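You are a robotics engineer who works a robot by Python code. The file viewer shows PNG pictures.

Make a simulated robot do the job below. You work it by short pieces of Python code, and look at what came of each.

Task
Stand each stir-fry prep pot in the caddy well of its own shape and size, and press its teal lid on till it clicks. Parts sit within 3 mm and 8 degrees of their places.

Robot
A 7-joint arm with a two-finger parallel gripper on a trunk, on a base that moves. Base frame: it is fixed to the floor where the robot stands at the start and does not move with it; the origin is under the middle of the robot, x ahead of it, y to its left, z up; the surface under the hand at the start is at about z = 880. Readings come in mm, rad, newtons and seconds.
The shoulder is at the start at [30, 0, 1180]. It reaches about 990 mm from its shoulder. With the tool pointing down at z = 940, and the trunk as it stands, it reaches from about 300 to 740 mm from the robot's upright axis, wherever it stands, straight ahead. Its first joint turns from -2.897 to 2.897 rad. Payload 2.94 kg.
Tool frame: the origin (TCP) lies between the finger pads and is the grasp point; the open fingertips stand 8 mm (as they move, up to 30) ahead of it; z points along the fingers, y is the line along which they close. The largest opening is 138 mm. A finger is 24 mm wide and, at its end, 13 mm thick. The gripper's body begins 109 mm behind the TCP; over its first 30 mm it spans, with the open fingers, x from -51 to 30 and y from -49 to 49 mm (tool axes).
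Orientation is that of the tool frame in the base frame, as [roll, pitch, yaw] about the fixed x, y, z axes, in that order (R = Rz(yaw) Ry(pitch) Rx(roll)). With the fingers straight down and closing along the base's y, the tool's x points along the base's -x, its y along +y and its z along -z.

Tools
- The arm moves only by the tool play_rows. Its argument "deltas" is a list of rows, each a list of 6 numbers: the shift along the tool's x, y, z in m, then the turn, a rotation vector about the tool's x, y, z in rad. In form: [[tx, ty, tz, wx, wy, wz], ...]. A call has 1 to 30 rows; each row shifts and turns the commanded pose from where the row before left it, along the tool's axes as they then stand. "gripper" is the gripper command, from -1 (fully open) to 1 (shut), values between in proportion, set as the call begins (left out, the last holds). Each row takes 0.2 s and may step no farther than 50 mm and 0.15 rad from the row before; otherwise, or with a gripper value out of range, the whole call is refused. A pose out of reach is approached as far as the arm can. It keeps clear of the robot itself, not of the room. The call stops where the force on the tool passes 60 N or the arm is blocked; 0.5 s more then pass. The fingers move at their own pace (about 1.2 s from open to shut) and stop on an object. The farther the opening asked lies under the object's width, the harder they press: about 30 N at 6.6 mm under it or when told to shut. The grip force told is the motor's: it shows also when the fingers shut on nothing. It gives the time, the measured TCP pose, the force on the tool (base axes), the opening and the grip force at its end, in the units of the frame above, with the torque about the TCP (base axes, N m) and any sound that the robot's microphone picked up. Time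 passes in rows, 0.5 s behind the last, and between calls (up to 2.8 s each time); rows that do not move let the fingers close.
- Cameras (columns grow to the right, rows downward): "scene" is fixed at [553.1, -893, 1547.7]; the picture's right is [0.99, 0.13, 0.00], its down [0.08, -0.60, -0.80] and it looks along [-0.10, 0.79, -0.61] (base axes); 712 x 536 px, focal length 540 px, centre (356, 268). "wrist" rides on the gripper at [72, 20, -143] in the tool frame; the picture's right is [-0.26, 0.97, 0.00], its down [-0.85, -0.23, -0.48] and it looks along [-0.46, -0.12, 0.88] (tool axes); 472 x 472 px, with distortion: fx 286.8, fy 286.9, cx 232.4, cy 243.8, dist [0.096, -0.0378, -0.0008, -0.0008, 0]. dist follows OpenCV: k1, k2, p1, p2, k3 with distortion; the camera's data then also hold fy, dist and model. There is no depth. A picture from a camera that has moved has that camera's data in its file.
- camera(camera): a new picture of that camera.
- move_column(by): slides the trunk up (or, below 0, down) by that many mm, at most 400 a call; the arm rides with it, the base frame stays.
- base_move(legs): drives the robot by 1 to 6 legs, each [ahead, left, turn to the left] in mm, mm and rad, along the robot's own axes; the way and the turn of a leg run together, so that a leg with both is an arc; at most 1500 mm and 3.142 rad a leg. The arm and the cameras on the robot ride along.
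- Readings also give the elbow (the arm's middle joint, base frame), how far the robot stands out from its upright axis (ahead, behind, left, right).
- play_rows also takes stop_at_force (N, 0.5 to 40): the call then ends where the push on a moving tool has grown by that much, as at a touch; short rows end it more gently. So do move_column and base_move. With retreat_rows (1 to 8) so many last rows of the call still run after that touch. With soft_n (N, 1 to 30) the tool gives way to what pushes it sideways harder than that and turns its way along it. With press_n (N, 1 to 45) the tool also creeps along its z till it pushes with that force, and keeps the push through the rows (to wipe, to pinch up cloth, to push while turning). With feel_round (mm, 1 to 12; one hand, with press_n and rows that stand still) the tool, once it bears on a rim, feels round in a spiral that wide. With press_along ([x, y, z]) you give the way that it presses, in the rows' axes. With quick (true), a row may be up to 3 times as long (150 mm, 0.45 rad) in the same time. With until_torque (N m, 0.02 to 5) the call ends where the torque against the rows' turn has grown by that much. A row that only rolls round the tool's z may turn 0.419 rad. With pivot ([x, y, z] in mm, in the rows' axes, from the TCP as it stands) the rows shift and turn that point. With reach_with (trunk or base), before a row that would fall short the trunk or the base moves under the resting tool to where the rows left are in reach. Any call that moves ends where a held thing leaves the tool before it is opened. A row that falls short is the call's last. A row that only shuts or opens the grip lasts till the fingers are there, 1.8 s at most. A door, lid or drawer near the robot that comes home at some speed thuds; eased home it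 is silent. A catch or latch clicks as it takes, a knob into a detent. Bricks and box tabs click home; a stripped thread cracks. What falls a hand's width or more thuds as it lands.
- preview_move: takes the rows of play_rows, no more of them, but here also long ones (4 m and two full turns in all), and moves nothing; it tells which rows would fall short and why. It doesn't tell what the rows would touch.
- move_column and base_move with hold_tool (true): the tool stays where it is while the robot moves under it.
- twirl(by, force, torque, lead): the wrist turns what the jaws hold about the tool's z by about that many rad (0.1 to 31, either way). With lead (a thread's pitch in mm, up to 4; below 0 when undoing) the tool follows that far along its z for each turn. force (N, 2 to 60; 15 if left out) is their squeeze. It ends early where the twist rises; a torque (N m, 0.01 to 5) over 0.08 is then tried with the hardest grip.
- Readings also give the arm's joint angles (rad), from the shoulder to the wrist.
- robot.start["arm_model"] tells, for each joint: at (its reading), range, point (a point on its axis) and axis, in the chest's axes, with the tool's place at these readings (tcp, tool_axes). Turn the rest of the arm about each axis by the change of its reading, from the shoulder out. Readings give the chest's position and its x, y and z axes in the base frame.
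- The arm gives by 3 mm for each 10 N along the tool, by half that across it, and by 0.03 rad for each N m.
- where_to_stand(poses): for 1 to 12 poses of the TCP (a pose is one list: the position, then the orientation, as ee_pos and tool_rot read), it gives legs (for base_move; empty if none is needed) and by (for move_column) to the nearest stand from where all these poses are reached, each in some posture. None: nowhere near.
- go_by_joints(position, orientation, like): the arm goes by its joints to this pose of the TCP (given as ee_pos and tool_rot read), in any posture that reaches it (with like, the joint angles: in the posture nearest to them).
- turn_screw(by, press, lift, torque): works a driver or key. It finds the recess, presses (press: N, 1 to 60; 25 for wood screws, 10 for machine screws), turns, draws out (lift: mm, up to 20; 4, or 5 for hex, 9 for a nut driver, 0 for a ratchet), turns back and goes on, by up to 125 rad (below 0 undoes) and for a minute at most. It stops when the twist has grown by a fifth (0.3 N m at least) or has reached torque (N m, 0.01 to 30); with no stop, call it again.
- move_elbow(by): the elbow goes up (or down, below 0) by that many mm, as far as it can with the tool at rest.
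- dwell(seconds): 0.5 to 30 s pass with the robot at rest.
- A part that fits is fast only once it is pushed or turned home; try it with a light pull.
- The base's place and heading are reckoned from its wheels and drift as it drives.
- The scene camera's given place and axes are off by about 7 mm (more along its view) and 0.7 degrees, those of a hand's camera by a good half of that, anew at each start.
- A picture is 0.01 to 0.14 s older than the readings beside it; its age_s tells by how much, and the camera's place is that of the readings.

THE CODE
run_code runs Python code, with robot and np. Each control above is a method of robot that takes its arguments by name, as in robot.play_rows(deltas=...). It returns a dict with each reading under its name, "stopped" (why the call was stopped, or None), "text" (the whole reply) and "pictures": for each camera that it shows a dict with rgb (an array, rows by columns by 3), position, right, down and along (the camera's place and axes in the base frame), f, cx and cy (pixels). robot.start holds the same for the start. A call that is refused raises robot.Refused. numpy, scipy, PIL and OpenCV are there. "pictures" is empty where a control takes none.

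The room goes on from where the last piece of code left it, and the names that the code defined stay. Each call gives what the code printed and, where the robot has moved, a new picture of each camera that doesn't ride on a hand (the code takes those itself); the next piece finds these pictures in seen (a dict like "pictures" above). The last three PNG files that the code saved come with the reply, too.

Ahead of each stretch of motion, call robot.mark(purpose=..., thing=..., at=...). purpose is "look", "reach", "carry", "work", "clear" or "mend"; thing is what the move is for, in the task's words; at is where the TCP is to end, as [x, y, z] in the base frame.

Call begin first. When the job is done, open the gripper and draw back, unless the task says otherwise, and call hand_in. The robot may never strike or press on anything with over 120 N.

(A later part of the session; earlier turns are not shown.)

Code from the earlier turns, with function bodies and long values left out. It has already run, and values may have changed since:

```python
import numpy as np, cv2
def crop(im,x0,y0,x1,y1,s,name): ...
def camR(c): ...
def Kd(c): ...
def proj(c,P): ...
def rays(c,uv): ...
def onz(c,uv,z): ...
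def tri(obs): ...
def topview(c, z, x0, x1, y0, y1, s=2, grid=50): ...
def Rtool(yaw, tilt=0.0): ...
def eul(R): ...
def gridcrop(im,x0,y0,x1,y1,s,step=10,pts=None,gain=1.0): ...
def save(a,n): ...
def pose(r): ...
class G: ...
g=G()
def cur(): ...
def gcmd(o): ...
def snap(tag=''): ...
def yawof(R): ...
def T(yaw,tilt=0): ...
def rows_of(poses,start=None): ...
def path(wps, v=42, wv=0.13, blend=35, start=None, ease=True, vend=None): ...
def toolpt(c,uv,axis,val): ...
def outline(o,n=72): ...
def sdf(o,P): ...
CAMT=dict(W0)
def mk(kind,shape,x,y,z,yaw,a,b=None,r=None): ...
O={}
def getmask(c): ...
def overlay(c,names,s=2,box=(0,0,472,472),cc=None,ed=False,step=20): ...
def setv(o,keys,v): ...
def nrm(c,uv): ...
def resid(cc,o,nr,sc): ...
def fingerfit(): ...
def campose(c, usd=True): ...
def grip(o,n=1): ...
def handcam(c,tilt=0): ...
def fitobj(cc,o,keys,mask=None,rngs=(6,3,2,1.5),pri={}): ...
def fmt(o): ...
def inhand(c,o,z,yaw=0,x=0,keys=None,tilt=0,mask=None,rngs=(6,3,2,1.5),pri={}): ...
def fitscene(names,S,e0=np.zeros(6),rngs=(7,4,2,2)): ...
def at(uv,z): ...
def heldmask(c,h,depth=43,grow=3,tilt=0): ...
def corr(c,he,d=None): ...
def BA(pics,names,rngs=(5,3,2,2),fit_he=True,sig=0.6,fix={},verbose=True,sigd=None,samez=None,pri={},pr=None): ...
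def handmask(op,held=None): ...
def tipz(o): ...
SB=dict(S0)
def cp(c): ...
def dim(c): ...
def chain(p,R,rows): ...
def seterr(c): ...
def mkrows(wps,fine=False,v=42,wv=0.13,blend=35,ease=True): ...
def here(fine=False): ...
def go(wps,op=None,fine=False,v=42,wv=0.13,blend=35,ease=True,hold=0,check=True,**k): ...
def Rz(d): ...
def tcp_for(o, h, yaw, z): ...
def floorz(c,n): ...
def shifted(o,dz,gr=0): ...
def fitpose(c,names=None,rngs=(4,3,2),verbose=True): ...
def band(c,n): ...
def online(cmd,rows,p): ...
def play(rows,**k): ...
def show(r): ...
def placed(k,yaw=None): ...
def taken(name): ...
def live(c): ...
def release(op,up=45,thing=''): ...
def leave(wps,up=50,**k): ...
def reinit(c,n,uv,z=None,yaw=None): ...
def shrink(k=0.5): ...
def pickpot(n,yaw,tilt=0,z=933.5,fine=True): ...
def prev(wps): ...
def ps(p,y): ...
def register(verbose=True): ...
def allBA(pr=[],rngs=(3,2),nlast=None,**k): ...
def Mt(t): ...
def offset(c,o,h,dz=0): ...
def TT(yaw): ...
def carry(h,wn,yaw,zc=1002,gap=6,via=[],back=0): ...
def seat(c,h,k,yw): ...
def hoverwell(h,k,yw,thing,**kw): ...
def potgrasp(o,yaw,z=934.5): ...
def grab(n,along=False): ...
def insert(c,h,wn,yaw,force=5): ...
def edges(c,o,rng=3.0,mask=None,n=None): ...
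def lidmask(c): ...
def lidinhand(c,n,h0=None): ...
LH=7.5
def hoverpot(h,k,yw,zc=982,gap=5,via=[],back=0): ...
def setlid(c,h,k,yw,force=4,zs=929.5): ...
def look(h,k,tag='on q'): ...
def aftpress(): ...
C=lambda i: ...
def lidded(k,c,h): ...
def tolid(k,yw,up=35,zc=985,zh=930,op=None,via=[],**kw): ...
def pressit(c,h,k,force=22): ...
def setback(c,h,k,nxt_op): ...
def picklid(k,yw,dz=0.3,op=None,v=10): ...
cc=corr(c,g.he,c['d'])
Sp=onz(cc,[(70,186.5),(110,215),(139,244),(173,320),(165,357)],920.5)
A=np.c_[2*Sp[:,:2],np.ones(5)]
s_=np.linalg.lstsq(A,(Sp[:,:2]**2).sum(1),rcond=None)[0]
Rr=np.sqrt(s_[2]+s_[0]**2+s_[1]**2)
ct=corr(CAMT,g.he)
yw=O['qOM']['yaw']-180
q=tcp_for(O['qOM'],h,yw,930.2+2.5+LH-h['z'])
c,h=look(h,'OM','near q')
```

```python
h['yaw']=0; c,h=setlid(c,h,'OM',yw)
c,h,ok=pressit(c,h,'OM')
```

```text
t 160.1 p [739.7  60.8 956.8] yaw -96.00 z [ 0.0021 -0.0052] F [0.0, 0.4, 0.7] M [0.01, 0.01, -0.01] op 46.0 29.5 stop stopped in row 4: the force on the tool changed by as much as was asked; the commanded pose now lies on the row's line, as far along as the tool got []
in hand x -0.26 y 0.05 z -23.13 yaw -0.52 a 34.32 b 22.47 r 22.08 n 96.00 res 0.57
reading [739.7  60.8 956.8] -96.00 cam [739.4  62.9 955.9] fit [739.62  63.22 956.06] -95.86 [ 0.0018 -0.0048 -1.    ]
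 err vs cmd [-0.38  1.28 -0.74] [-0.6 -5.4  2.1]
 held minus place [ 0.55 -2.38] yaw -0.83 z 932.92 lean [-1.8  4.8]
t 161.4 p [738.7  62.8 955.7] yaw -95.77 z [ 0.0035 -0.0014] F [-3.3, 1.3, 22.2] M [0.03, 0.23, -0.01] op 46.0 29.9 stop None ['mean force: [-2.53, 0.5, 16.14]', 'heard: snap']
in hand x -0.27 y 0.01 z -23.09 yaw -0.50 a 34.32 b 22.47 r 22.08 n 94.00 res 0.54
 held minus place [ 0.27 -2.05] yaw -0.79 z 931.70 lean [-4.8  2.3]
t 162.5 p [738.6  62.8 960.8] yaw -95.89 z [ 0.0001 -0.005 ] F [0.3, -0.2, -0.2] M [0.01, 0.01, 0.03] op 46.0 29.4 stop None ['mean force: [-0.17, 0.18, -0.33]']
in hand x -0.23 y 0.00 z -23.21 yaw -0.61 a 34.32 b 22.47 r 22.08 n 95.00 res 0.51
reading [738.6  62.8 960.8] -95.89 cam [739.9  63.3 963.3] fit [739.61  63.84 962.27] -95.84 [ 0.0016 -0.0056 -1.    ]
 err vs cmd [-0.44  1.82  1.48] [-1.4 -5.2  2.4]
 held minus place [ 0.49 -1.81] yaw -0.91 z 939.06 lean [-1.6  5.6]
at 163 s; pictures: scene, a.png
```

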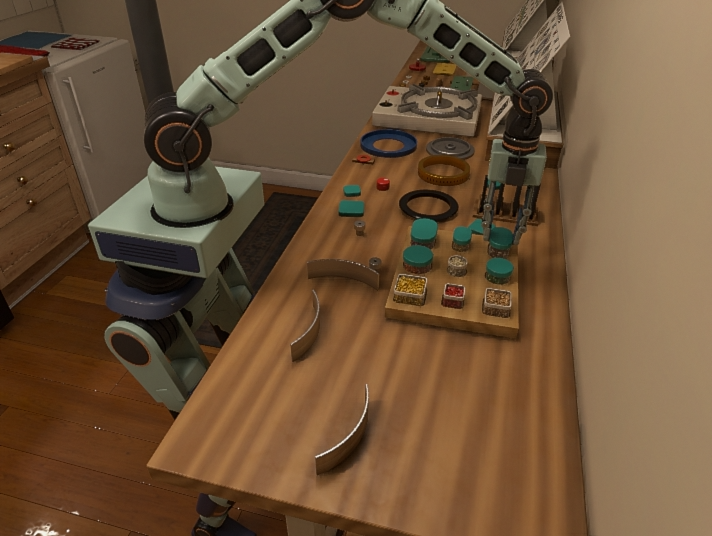

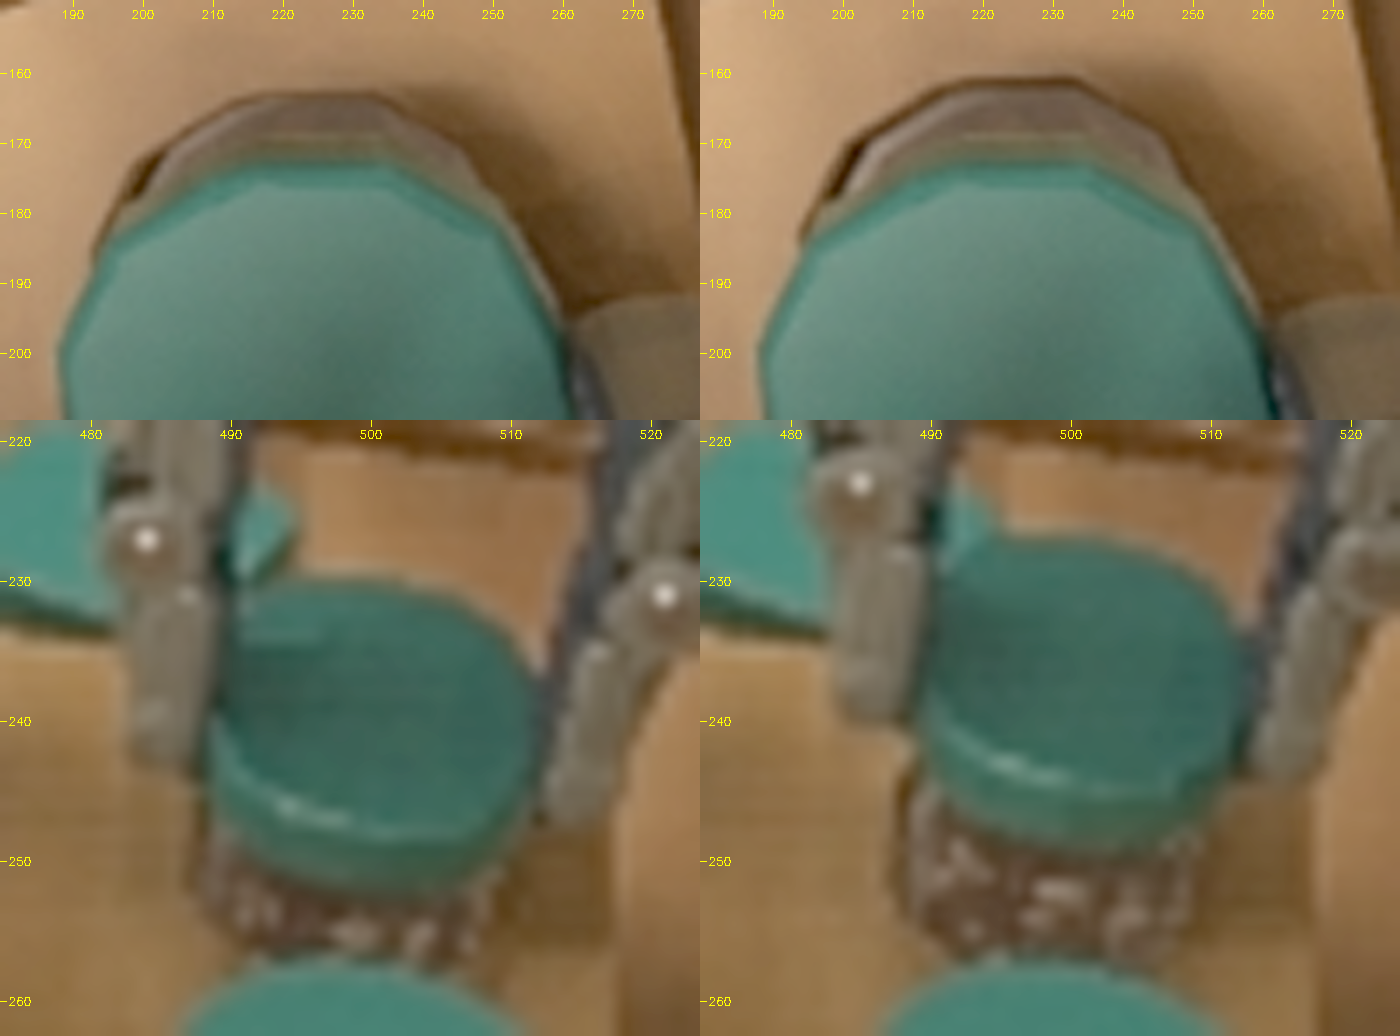

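```python
setback(c,h,'OM',63)
g.emean=(np.array([0.0,1.3,-0.2]),np.array([0.5,-3.5,2])*1e-3)
c=tolid('SM',O['lSM']['yaw']-90,zc=982,zh=936)
```

```text
t 163.1 p [737.8  64.  956.1] yaw -96.00 z [ 0.0021 -0.0052] F [1.3, -0.7, 2.3] M [0.01, 0.01, -0.02] op 46.0 29.8 stop None []
t 163.6 p [738.   63.5 955.6] yaw -95.89 z [ 0.0021 -0.0052] F [0.2, 0.1, -0.9] M [-0.01, 0.0, 0.01] op 62.0 0.1 stop None ['mean force: [0.09, -0.35, 1.07]']
t 165.4 p [714.6 177.8 934.2] yaw -120.13 z [-0.002  -0.0023] F [-0.1, -0.3, -0.4] M [0.02, -0.01, 0.01] op 62.0 0.2 stop None []
he [ 1.78 -0.41 -2.76] [ 5.49 -2.96  6.47] +- [0.13 0.42 0.73] [0.36 0.33 0.35]
 pic 70 hover lSM [-0.43  0.35 -0.24] [-0.7   0.03 -0.88] lSL:16/0.25 lSM:93/0.30 kOS:33/0.24 kOM:31/0.26
lSM x 714.37(0.15) y 180.28(0.14) z 887.79(0.84) yaw -29.86(0.11) a 25.28(0.03) r 9.54(0.14)
register [-0.   -0.01  0.01] 0.04 mrad
reading [714.6 177.8 934.2] -120.13 cam [715.2 179.8 933.3] fit [714.7  179.9  933.76] -119.80 [-0.0021 -0.0016 -1.    ]
 err vs cmd [ 0.37  0.88 -2.44] [-1.1 -1.4  2.4]
at 165 s; pictures: scene, b.png
```

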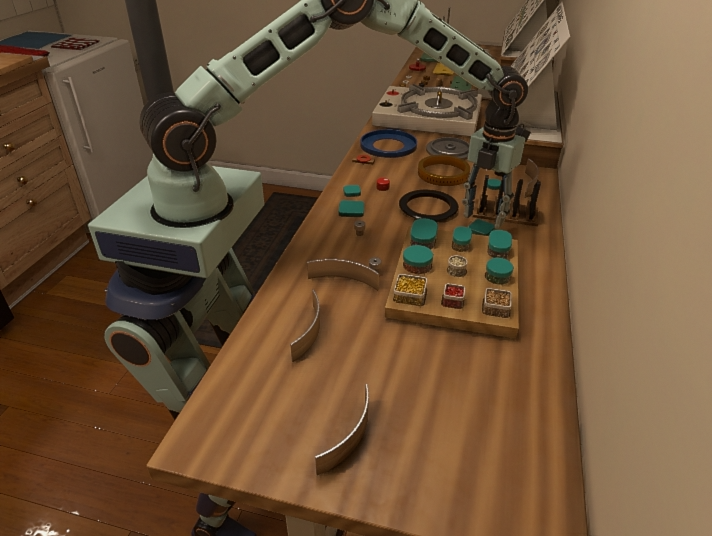

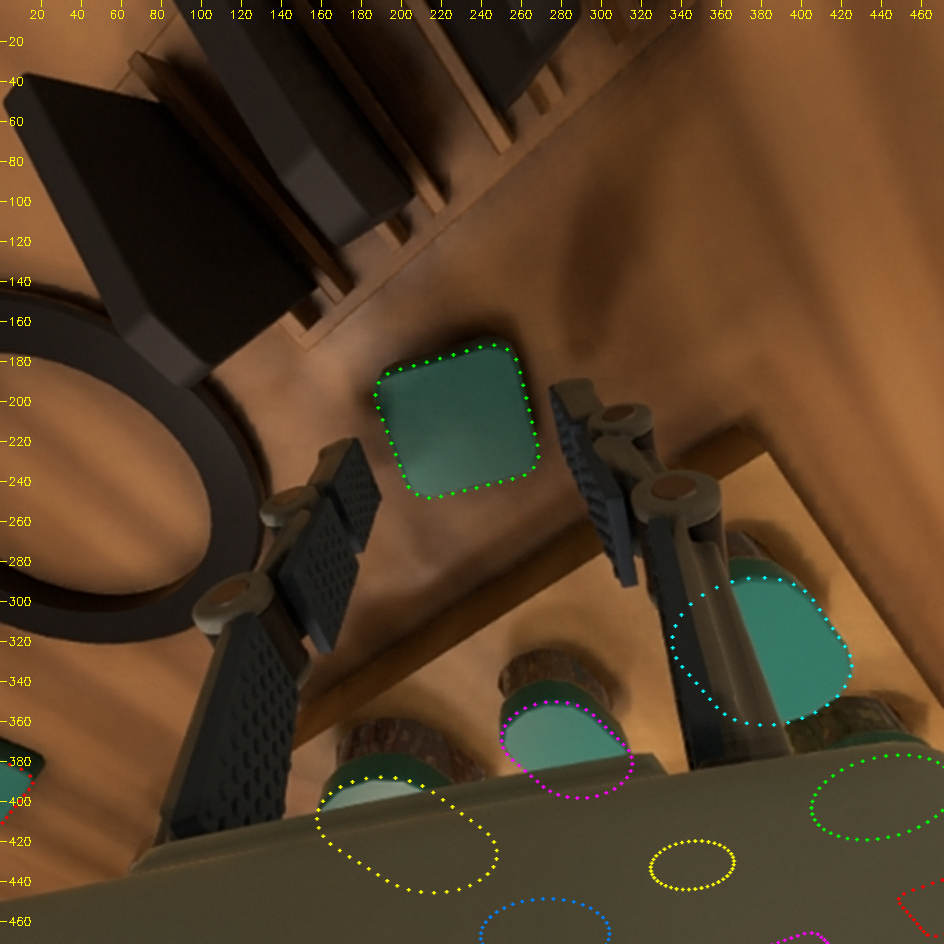

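```python
cc=corr(c,g.he,c['d']); SC=corr(SB,g.he,SB['d'])
print(cc['position'])
for a,b in[((66,160),(486.5,177.5)),((153,85),(503.5,179)),((8,45),(486.7,175)),((98,188),(486,186))]: print(tri([(cc,a),(SC,b)]))
save(gridcrop(c['rgb'],0,0,300,220,4,gain=2.2),'a.png')
sc=robot.camera(camera='scene')['pictures']['scene']; save(gridcrop(sc['rgb'],450,100,570,250,7,gain=1.6),'b.png')
```

```text
[ 771.21697972  232.69808533 1078.48659699]
(array([716.19786655, 256.76072598, 972.99756307]), [array([ 7. , -2.8]), array([-0.8, -0.7])])
(array([754.65039798, 250.06373572, 974.01859634]), [array([ 2.2, -1.5]), array([-0.3, -0.1])])
(array([724.36466985, 294.34728441, 957.82200539]), [array([-5.4,  1.7]), array([0.6, 0.5])])
(array([712.91949414, 243.53217256, 960.94576236]), [array([15.6, -7.1]), array([-2.2, -1.9])])
at 165 s; pictures: a.png, b.png
```

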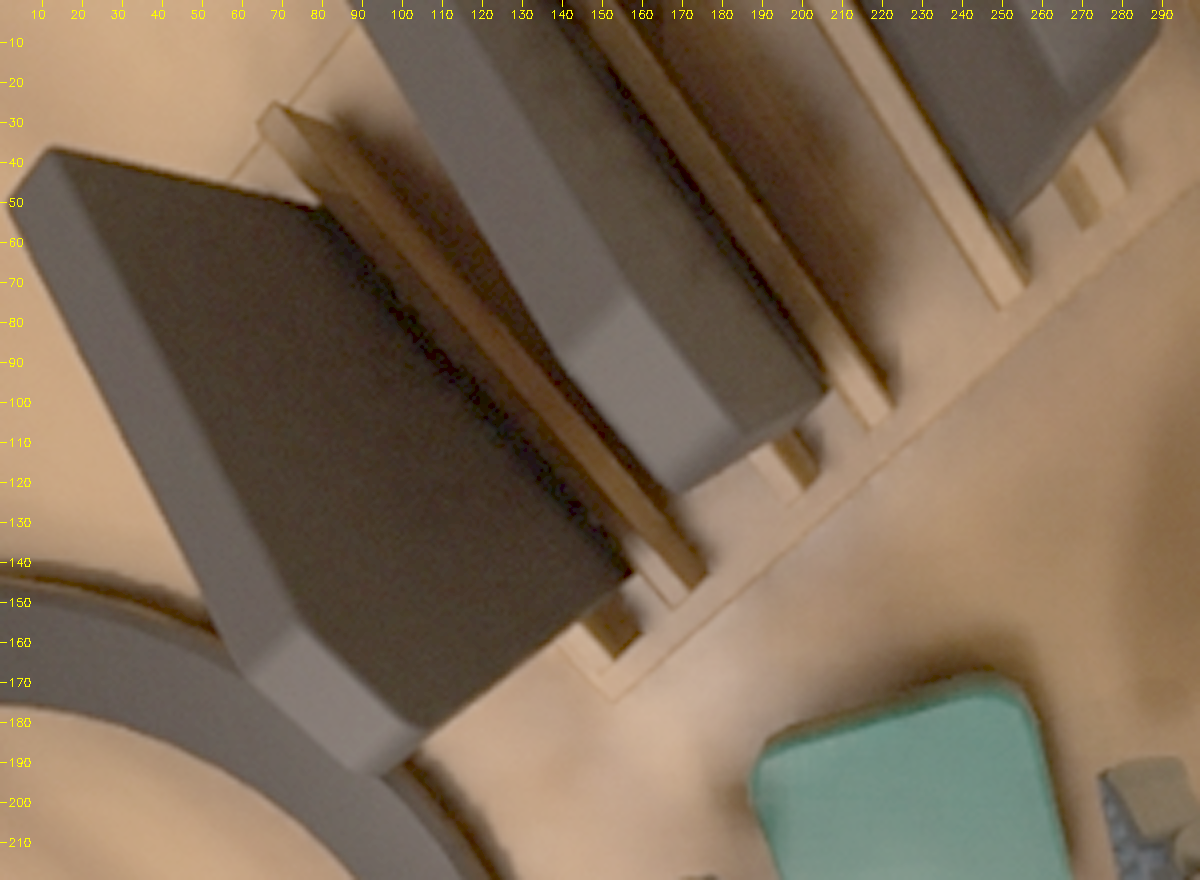

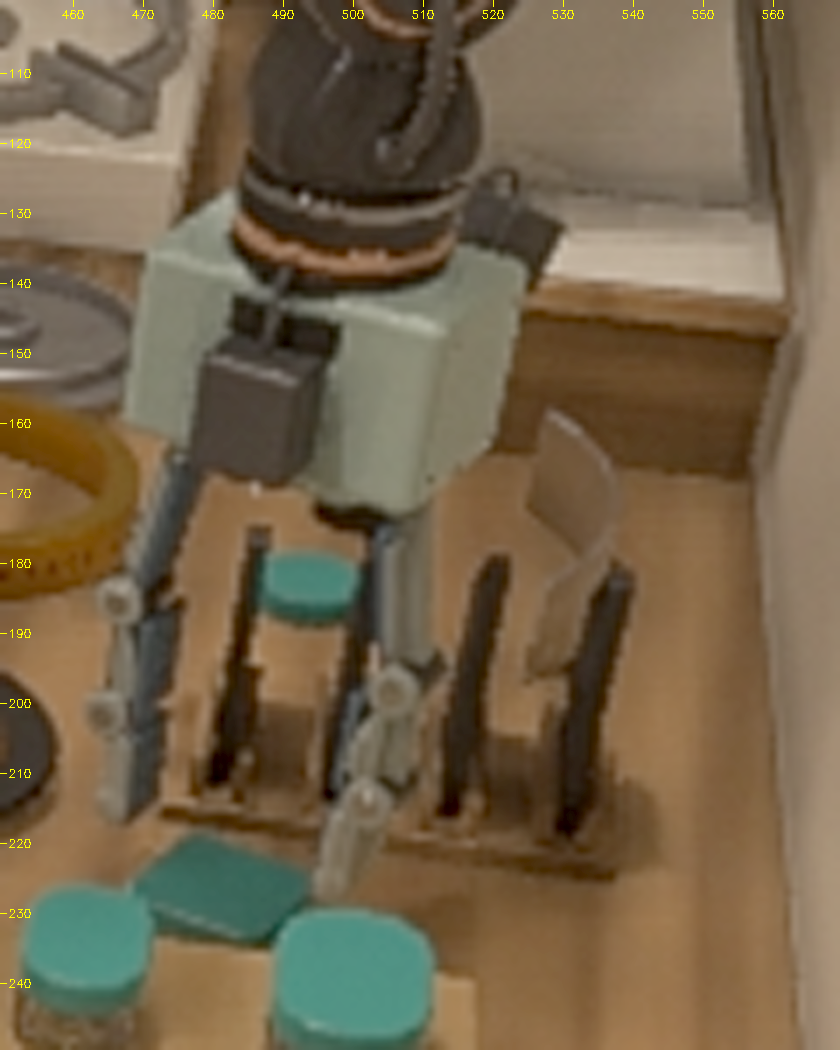

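```python
c,h=picklid('SM',O['lSM']['yaw']-90)
yw=O['qSM']['yaw']-90
g.emean=(np.array([0.0,0.0,-0.2]),np.array([0.5,-3.5,2])*1e-3)
c,h=hoverpot(h,'SM',yw,zc=990)
```

```text
t 166.6 p [714.4 179.7 911.8] yaw -120.01 z [ 0.     -0.0012] F [0.0, 0.5, 0.4] M [0.0, -0.02, -0.03] op 62.0 0.0 stop None []
t 167.6 p [714.2 179.8 911.7] yaw -120.01 z [ 0.     -0.0012] F [0.1, 0.8, -0.2] M [-0.04, 0.01, -0.03] op 50.9 29.4 stop None ['mean force: [-0.03, -0.27, 0.4]']
in hand x 0.33 y 0.35 z -23.00 yaw -0.20 a 25.28 b 25.28 r 9.54 n 87.00 res 0.37
reading [714.2 179.8 911.7] -120.01 cam [714.3 181.8 909.6] fit [714.35 180.93 910.48] -119.78 [-0.0019 -0.0004 -1.    ]
 err vs cmd [ 0.18  1.71 -0.57] [-0.8 -0.4  3.6]
lid shoulder z 887.48
t 170.5 p [ 721.6 -125.5  965.3] yaw -96.35 z [-0.0038 -0.0016] F [0.6, -0.5, -0.1] M [-0.01, 0.0, -0.01] op 50.9 29.4 stop None []
in hand x -0.21 y 0.29 z -22.35 yaw -0.56 a 25.28 b 25.28 r 9.54 n 94.00 res 0.37
he [ 1.82 -0.45 -2.75] [ 5.32 -2.86  6.43] +- [0.13 0.42 0.73] [0.36 0.33 0.34]
 pic 72 hover qSM [0.6  0.22 1.11] [-0.68  0.89  0.81] qSS:42/0.09 qRS:68/0.22 qSL:60/0.09 kRM:84/0.34
qSM x 720.93(0.17) y -122.46(0.22) z 929.87(0.86) yaw -6.25(0.32)
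register [ 0.   -0.01  0.01] 0.03 mrad
reading [ 721.6 -125.5  965.3] -96.35 cam [ 722.1 -122.8  965. ] fit [ 722.54 -123.85  964.2 ] -96.22 [-0.0045 -0.0036 -1.    ]
 err vs cmd [ 1.95 -1.65 -1.8 ] [-3.1  1.   2.7]
in hand x -0.21 y 0.36 z -22.34 yaw -0.55 a 25.28 b 25.28 r 9.54 n 94.00 res 0.37
 held minus place [ 1.86 -1.33] yaw -0.51 z 941.85 lean [4.5 3.6]
at 170 s; pictures: scene, c.png, b.png, a.png
```

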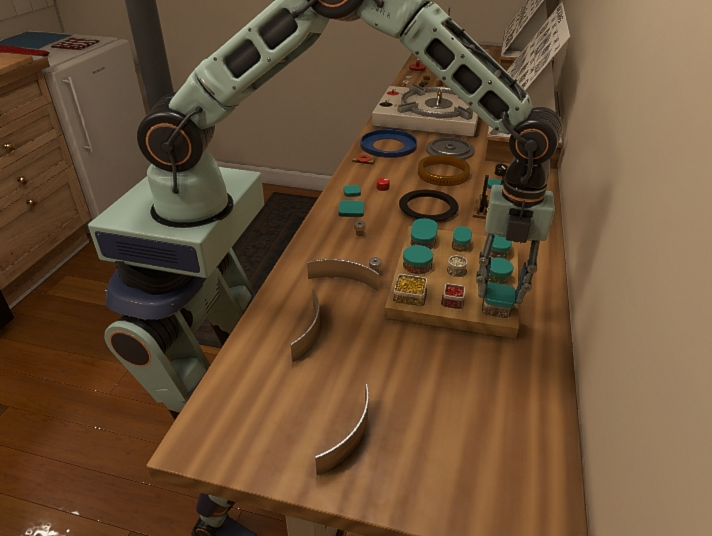

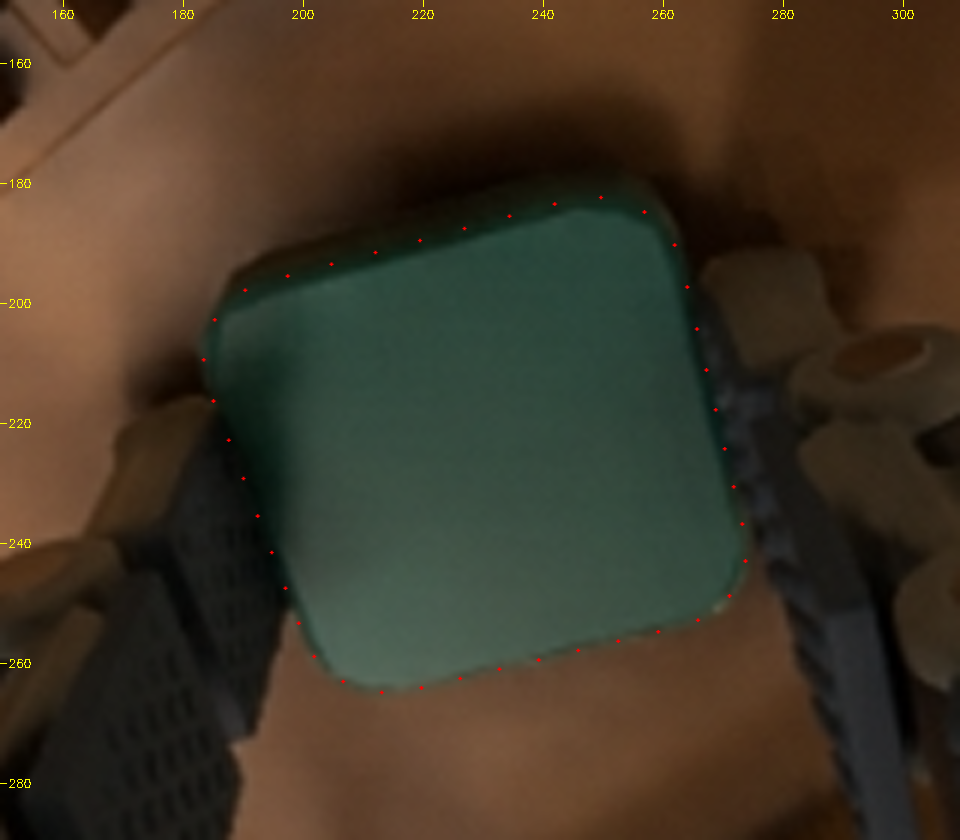

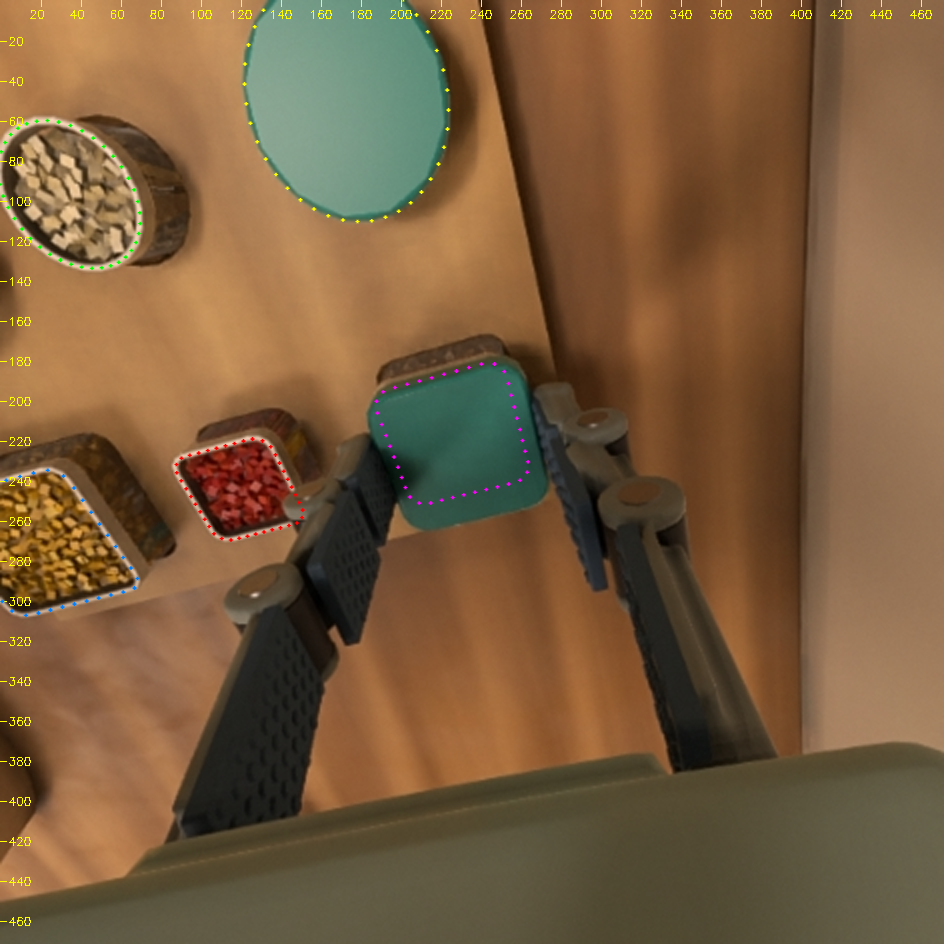

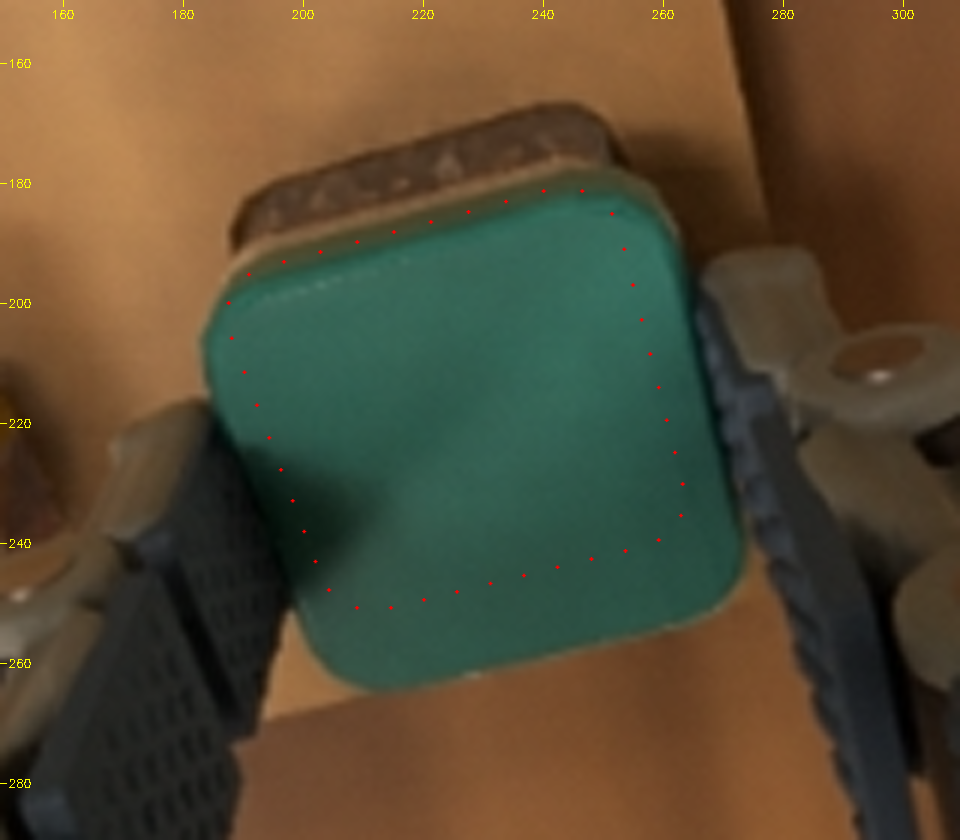

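```python
yw=O['qSM']['yaw']-90+0.35; h['yaw']=0; h['x']=0.0; h['z']=-22.6
shrink(0.55); c,h=setlid(c,h,'SM',yw)
c,h,ok=pressit(c,h,'SM')
```

```text
t 172.2 p [ 719.2 -122.5  956.9] yaw -95.89 z [0.0047 0.0005] F [0.2, -0.2, 1.2] M [-0.01, 0.02, 0.0] op 50.9 29.0 stop stopped in row 6: the force on the tool changed by as much as was asked; the commanded pose now lies on the row's line, as far along as the tool got []
in hand x -0.11 y 0.40 z -22.55 yaw -0.47 a 25.28 b 25.28 r 9.54 n 95.00 res 0.37
reading [ 719.2 -122.5  956.9] -95.89 cam [ 719.4 -120.8  956.6] fit [ 719.85 -121.24  956.38] -95.78 [ 0.0039 -0.0019 -1.    ]
 err vs cmd [ 0.35  0.27 -0.52] [-3.4 -4.9  4.5]
 held minus place [-0.58  1.24] yaw 0.00 z 933.84 lean [-3.9  1.9]
t 173.3 p [ 719.5 -122.2  954.7] yaw -95.89 z [0.0067 0.0003] F [-3.1, 1.2, 20.8] M [0.03, 0.22, 0.03] op 50.9 29.8 stop None ['mean force: [-2.07, 0.12, 15.71]', 'heard: snap']
in hand x -0.13 y 0.39 z -22.52 yaw -0.50 a 25.28 b 25.28 r 9.54 n 94.00 res 0.36
 held minus place [-0.35  0.95] yaw -0.03 z 932.65 lean [-6.1  2.9]
t 174.4 p [ 720.  -121.8  961.7] yaw -95.89 z [0.0047 0.0005] F [0.6, -0.5, 0.2] M [0.03, 0.06, -0.02] op 50.9 29.4 stop None ['mean force: [0.01, 0.1, -0.44]']
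in hand x -0.08 y 0.37 z -22.65 yaw -0.52 a 25.28 b 25.28 r 9.54 n 95.00 res 0.33
reading [ 720.  -121.8  961.7] -95.89 cam [ 720.6 -121.8  960.8] fit [ 720.8  -121.41  960.8 ] -95.79 [ 0.003  -0.0004 -1.    ]
 err vs cmd [ 1.29  0.13 -0.37] [-1.9 -4.   4.4]
 held minus place [0.32 1.08] yaw -0.05 z 938.15 lean [-3.   0.4]
at 174 s; pictures: scene, a.png
```

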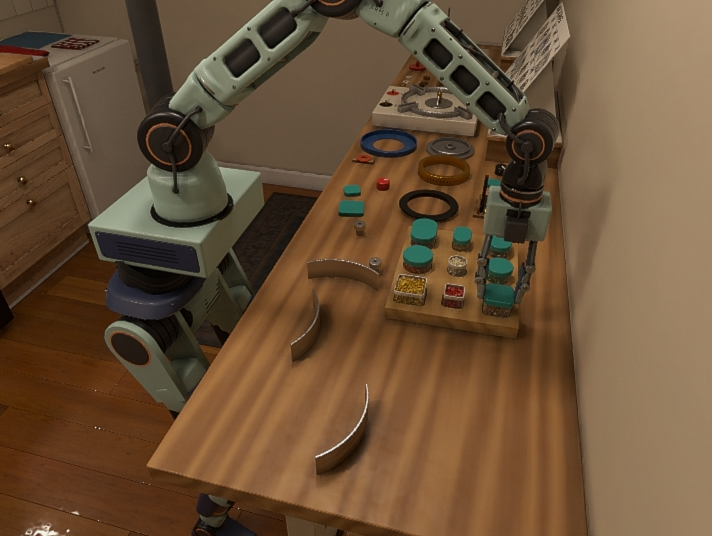

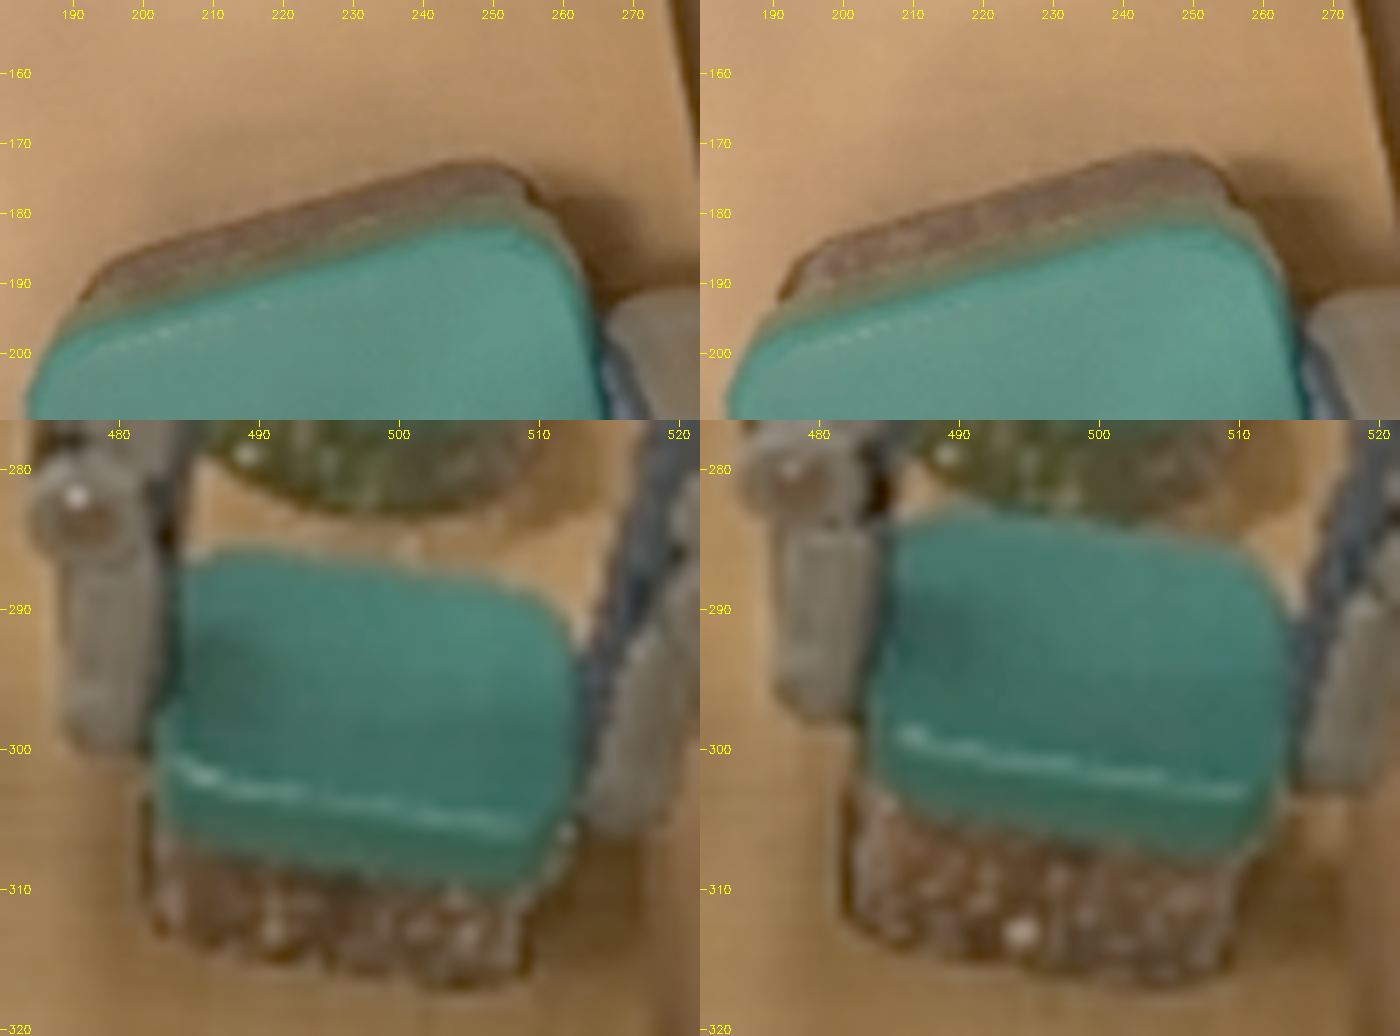

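```python
setback(c,h,'SM',72)
g.emean=(np.array([0.4,0.8,-0.5]),np.array([-1,-3,3])*1e-3)
c=tolid('SL',O['lSL']['yaw']-90,zc=982,zh=932)
```

```text
t 174.9 p [ 720.  -123.5  955.7] yaw -95.89 z [0.0047 0.0005] F [0.1, -0.6, 1.8] M [0.03, 0.12, 0.02] op 50.9 29.4 stop None []
t 175.7 p [ 720.2 -122.5  954.7] yaw -95.89 z [0.0047 0.0005] F [0.0, -0.4, 0.3] M [0.02, -0.03, 0.0] op 71.9 0.0 stop None ['mean force: [-0.1, -0.34, 0.32]']
t 179.2 p [409.5 224.6 930.8] yaw -85.23 z [-0.0036 -0.0003] F [-0.7, 0.5, 0.3] M [-0.02, 0.01, 0.01] op 71.9 0.1 stop None []
he [ 1.82 -0.48 -2.75] [ 5.24 -2.82  6.48] +- [0.12 0.42 0.73] [0.35 0.33 0.34]
 pic 76 hover lSL [-0.27 -0.6   0.48] [ 0.63 -0.44  0.34] lSL:110/0.25 lSS:110/0.17
lSL x 409.29(0.21) y 224.46(0.21) z 887.83(0.84) yaw 4.72(0.18) a 29.83(0.05) r 9.77(0.28)
register [ 0. -0.  0.] 0.01 mrad
reading [409.5 224.6 930.8] -85.23 cam [409.9 224.  931.8] fit [409.66 224.44 931.01] -85.23 [-0.003  -0.0011 -1.    ]
 err vs cmd [ 0.83  0.79 -1.49] [-2.1 -0.   2.9]
at 179 s; pictures: scene, b.png
```

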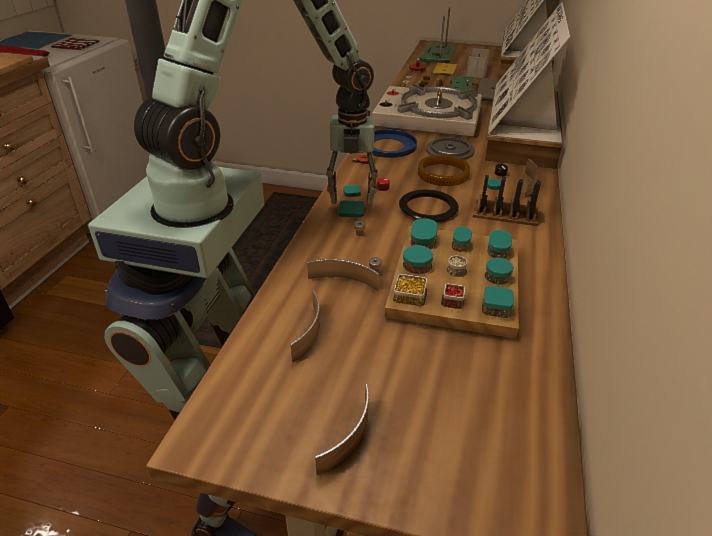

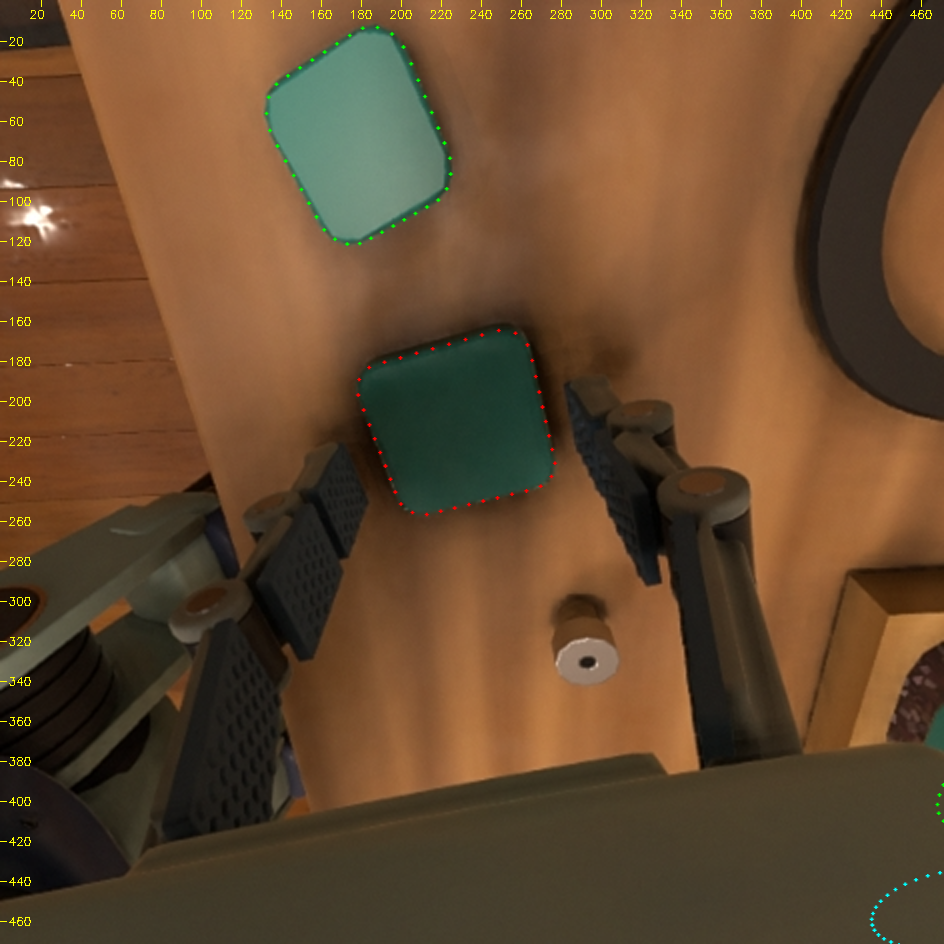

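```python
c,h=picklid('SL',O['lSL']['yaw']-90)
yw=O['qSL']['yaw']-90; print(fmt(O['qSL']))
g.emean=(np.array([1.0,-0.3,-0.5]),np.array([-1,-3,3])*1e-3)
c,h=hoverpot(h,'SL',yw,zc=988)
```

```text
t 180.4 p [408.6 223.4 910.4] yaw -85.12 z [-0.0036 -0.0003] F [0.2, 0.1, 0.3] M [0.01, 0.0, 0.02] op 71.9 0.1 stop None []
t 181.4 p [408.6 223.2 910.6] yaw -85.35 z [0.0043 0.0044] F [0.3, -0.1, -0.4] M [0.0, -0.01, -0.02] op 60.0 29.4 stop None ['mean force: [-0.16, -0.29, 0.02]']
in hand x -1.17 y 0.41 z -21.85 yaw -0.00 a 29.83 b 29.83 r 9.77 n 94.00 res 0.26
reading [408.6 223.2 910.6] -85.35 cam [409.9 223.5 909.9] fit [408.71 223.46 910.  ] -85.24 [ 0.0039  0.0009 -1.    ]
 err vs cmd [ 0.05 -0.21  0.04] [-0.7 -5.3  3.5]
lid shoulder z 888.15
x 564.65 y -107.00 z 929.99 yaw -5.86 a 26.37 b 26.37 r 6.02 n 43.00 res 0.11
t 184.5 p [ 562.3 -108.9  965.9] yaw -96.00 z [0.    0.006] F [-0.2, -0.1, -0.6] M [-0.01, 0.0, 0.0] op 60.0 29.8 stop None []
in hand x -1.10 y 0.45 z -22.06 yaw -0.18 a 29.83 b 29.83 r 9.77 n 104.00 res 0.34
he [ 1.83 -0.43 -2.76] [ 5.27 -2.82  6.52] +- [0.12 0.42 0.73] [0.35 0.33 0.34]
 pic 78 hover qSL [ 0.1   1.07 -0.71] [-0.67  0.38  0.21] qSS:63/0.10 qRS:45/0.27 kRL:76/0.21 kSM:38/0.18
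qSL x 564.69(0.14) y -107.01(0.15) z 929.99(0.85) yaw -5.86(0.14)
register [-0.01 -0.01  0.01] 0.03 mrad
reading [ 562.3 -108.9  965.9] -96.00 cam [ 563.6 -107.4  963.7] fit [ 563.47 -108.13  964.85] -96.02 [-0.0009  0.0044 -1.    ]
 err vs cmd [ 0.35 -0.31 -0.31] [ 3.4 -2.1  0.2]
in hand x -1.05 y 0.45 z -22.05 yaw -0.18 a 29.83 b 29.83 r 9.77 n 104.00 res 0.34
 held minus place [-0.7 -0. ] yaw -0.34 z 942.80 lean [ 0.9 -4.4]
at 184 s; pictures: scene, c.png, b.png, a.png
```

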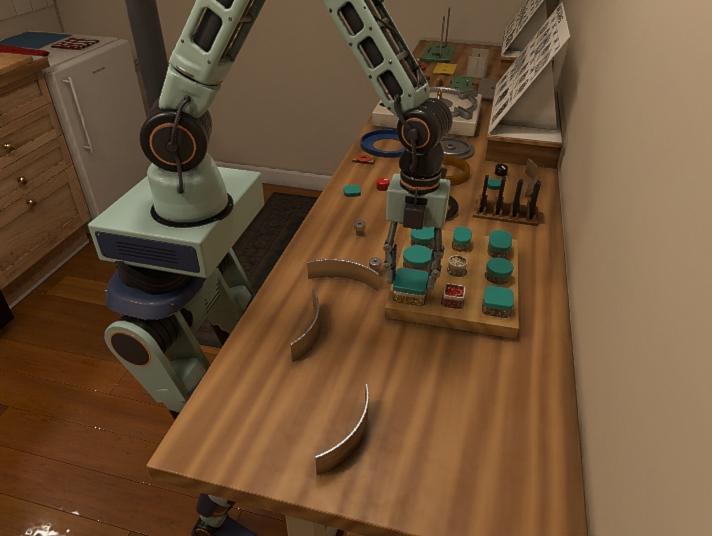

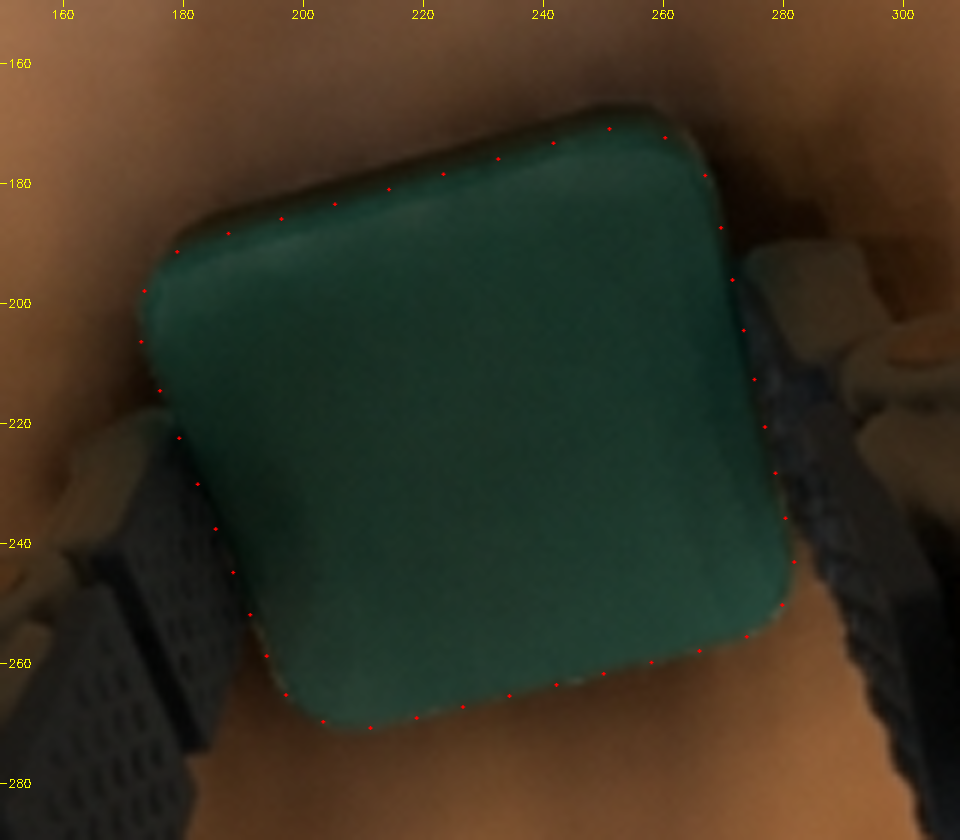

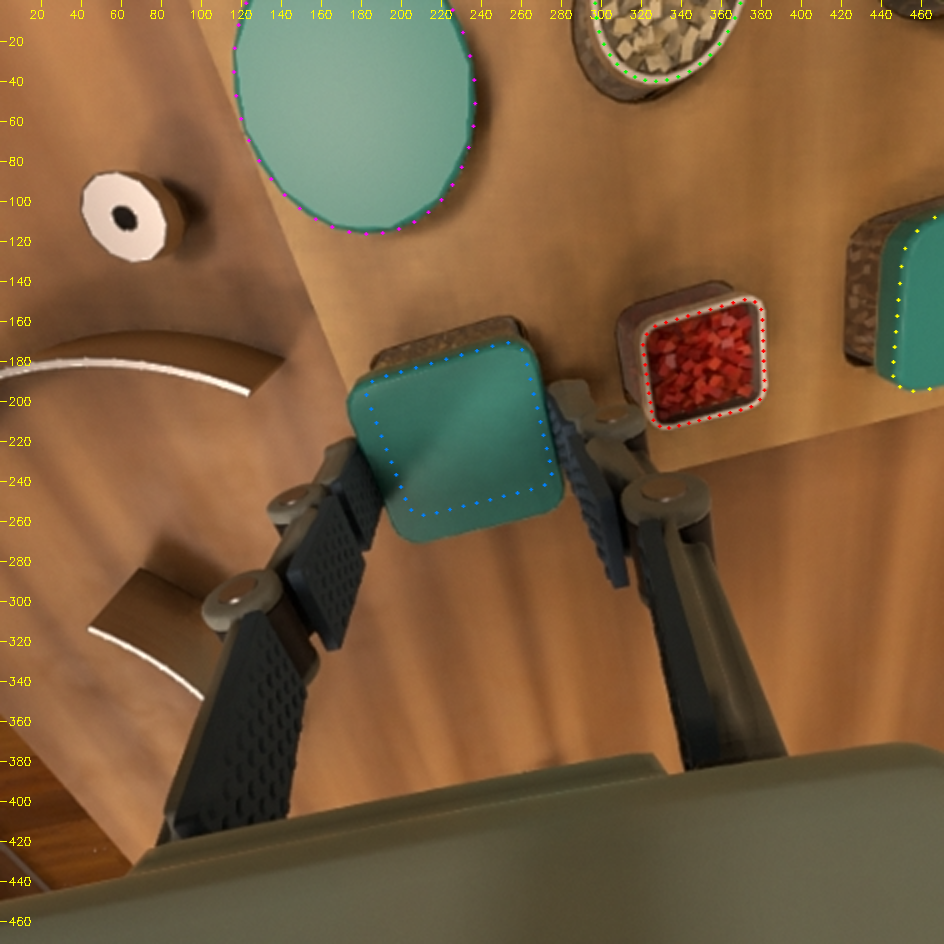

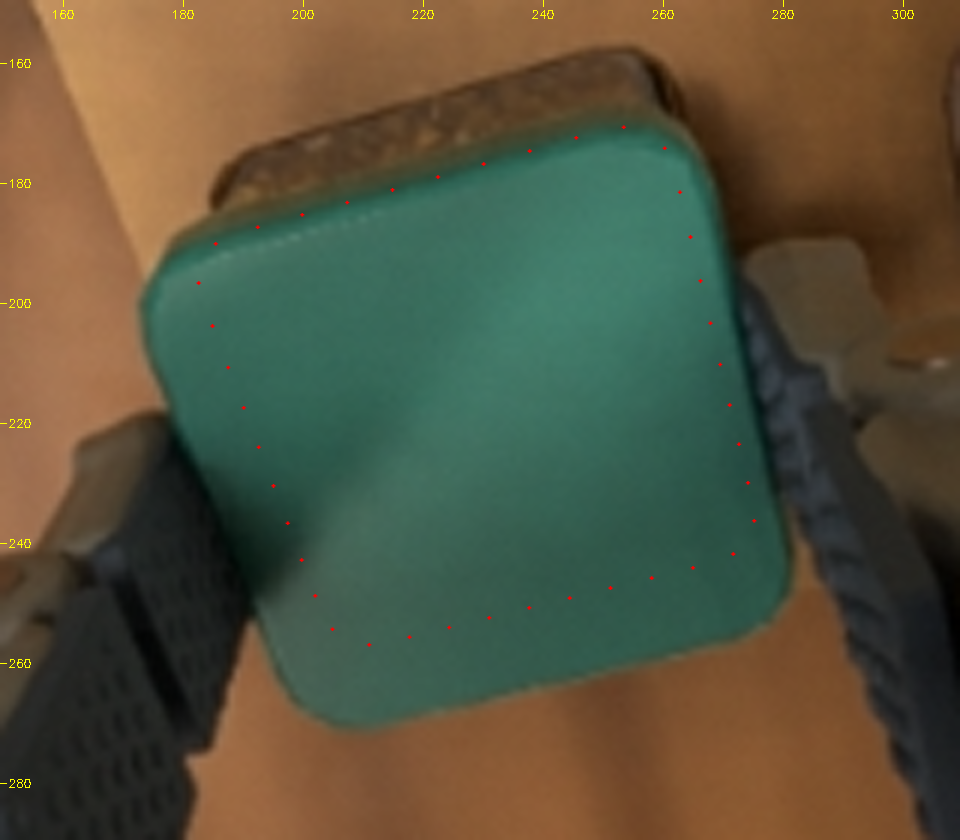

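```python
yw=O['qSL']['yaw']-90+0.1; h['yaw']=0
shrink(0.6); c,h=setlid(c,h,'SL',yw)
c,h,ok=pressit(c,h,'SL')
```

```text
t 186.2 p [ 564.  -109.6  956.7] yaw -96.00 z [0.    0.006] F [-0.1, -1.4, 1.2] M [0.02, -0.01, 0.02] op 60.0 29.5 stop stopped in row 6: the force on the tool changed by as much as was asked; the commanded pose now lies on the row's line, as far along as the tool got []
in hand x -1.00 y 0.43 z -22.12 yaw -0.17 a 29.83 b 29.83 r 9.77 n 104.00 res 0.33
reading [ 564.  -109.6  956.7] -96.00 cam [ 565.2 -107.6  956.5] fit [ 563.59 -107.81  956.67] -95.96 [-0.0015  0.0044 -1.    ]
 err vs cmd [ 0.06 -0.12 -0.03] [ 6.  -0.9 -2.3]
 held minus place [-0.61  0.24] yaw -0.27 z 934.56 lean [ 1.5 -4.4]
t 187.3 p [ 564.1 -108.4  955.3] yaw -95.95 z [0.0021 0.0048] F [-2.8, 1.9, 24.7] M [0.09, 0.05, -0.02] op 60.0 30.3 stop None ['mean force: [-1.73, 0.75, 16.76]', 'heard: snap']
in hand x -1.00 y 0.40 z -22.11 yaw -0.22 a 29.83 b 29.83 r 9.77 n 105.00 res 0.38
 held minus place [-0.19  0.18] yaw -0.34 z 933.02 lean [-3.7 -4. ]
t 188.4 p [ 563.7 -109.7  963.3] yaw -95.95 z [-0.0001  0.005 ] F [0.0, 0.9, -0.7] M [0.01, -0.07, 0.03] op 60.0 29.6 stop None ['mean force: [1.19, 0.23, -0.46]']
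in hand x -1.06 y 0.45 z -22.02 yaw -0.18 a 29.83 b 29.83 r 9.77 n 104.00 res 0.34
reading [ 563.7 -109.7  963.3] -95.95 cam [ 563.5 -108.1  962.4] fit [ 563.98 -108.32  962.92] -95.99 [ 0.0022  0.0058 -1.    ]
 err vs cmd [ 0.4  -0.66  1.79] [ 7.4 -4.6 -2.7]
 held minus place [-0.11 -0.2 ] yaw -0.31 z 940.91 lean [-2.2 -5.8]
at 188 s; pictures: scene, a.png
```

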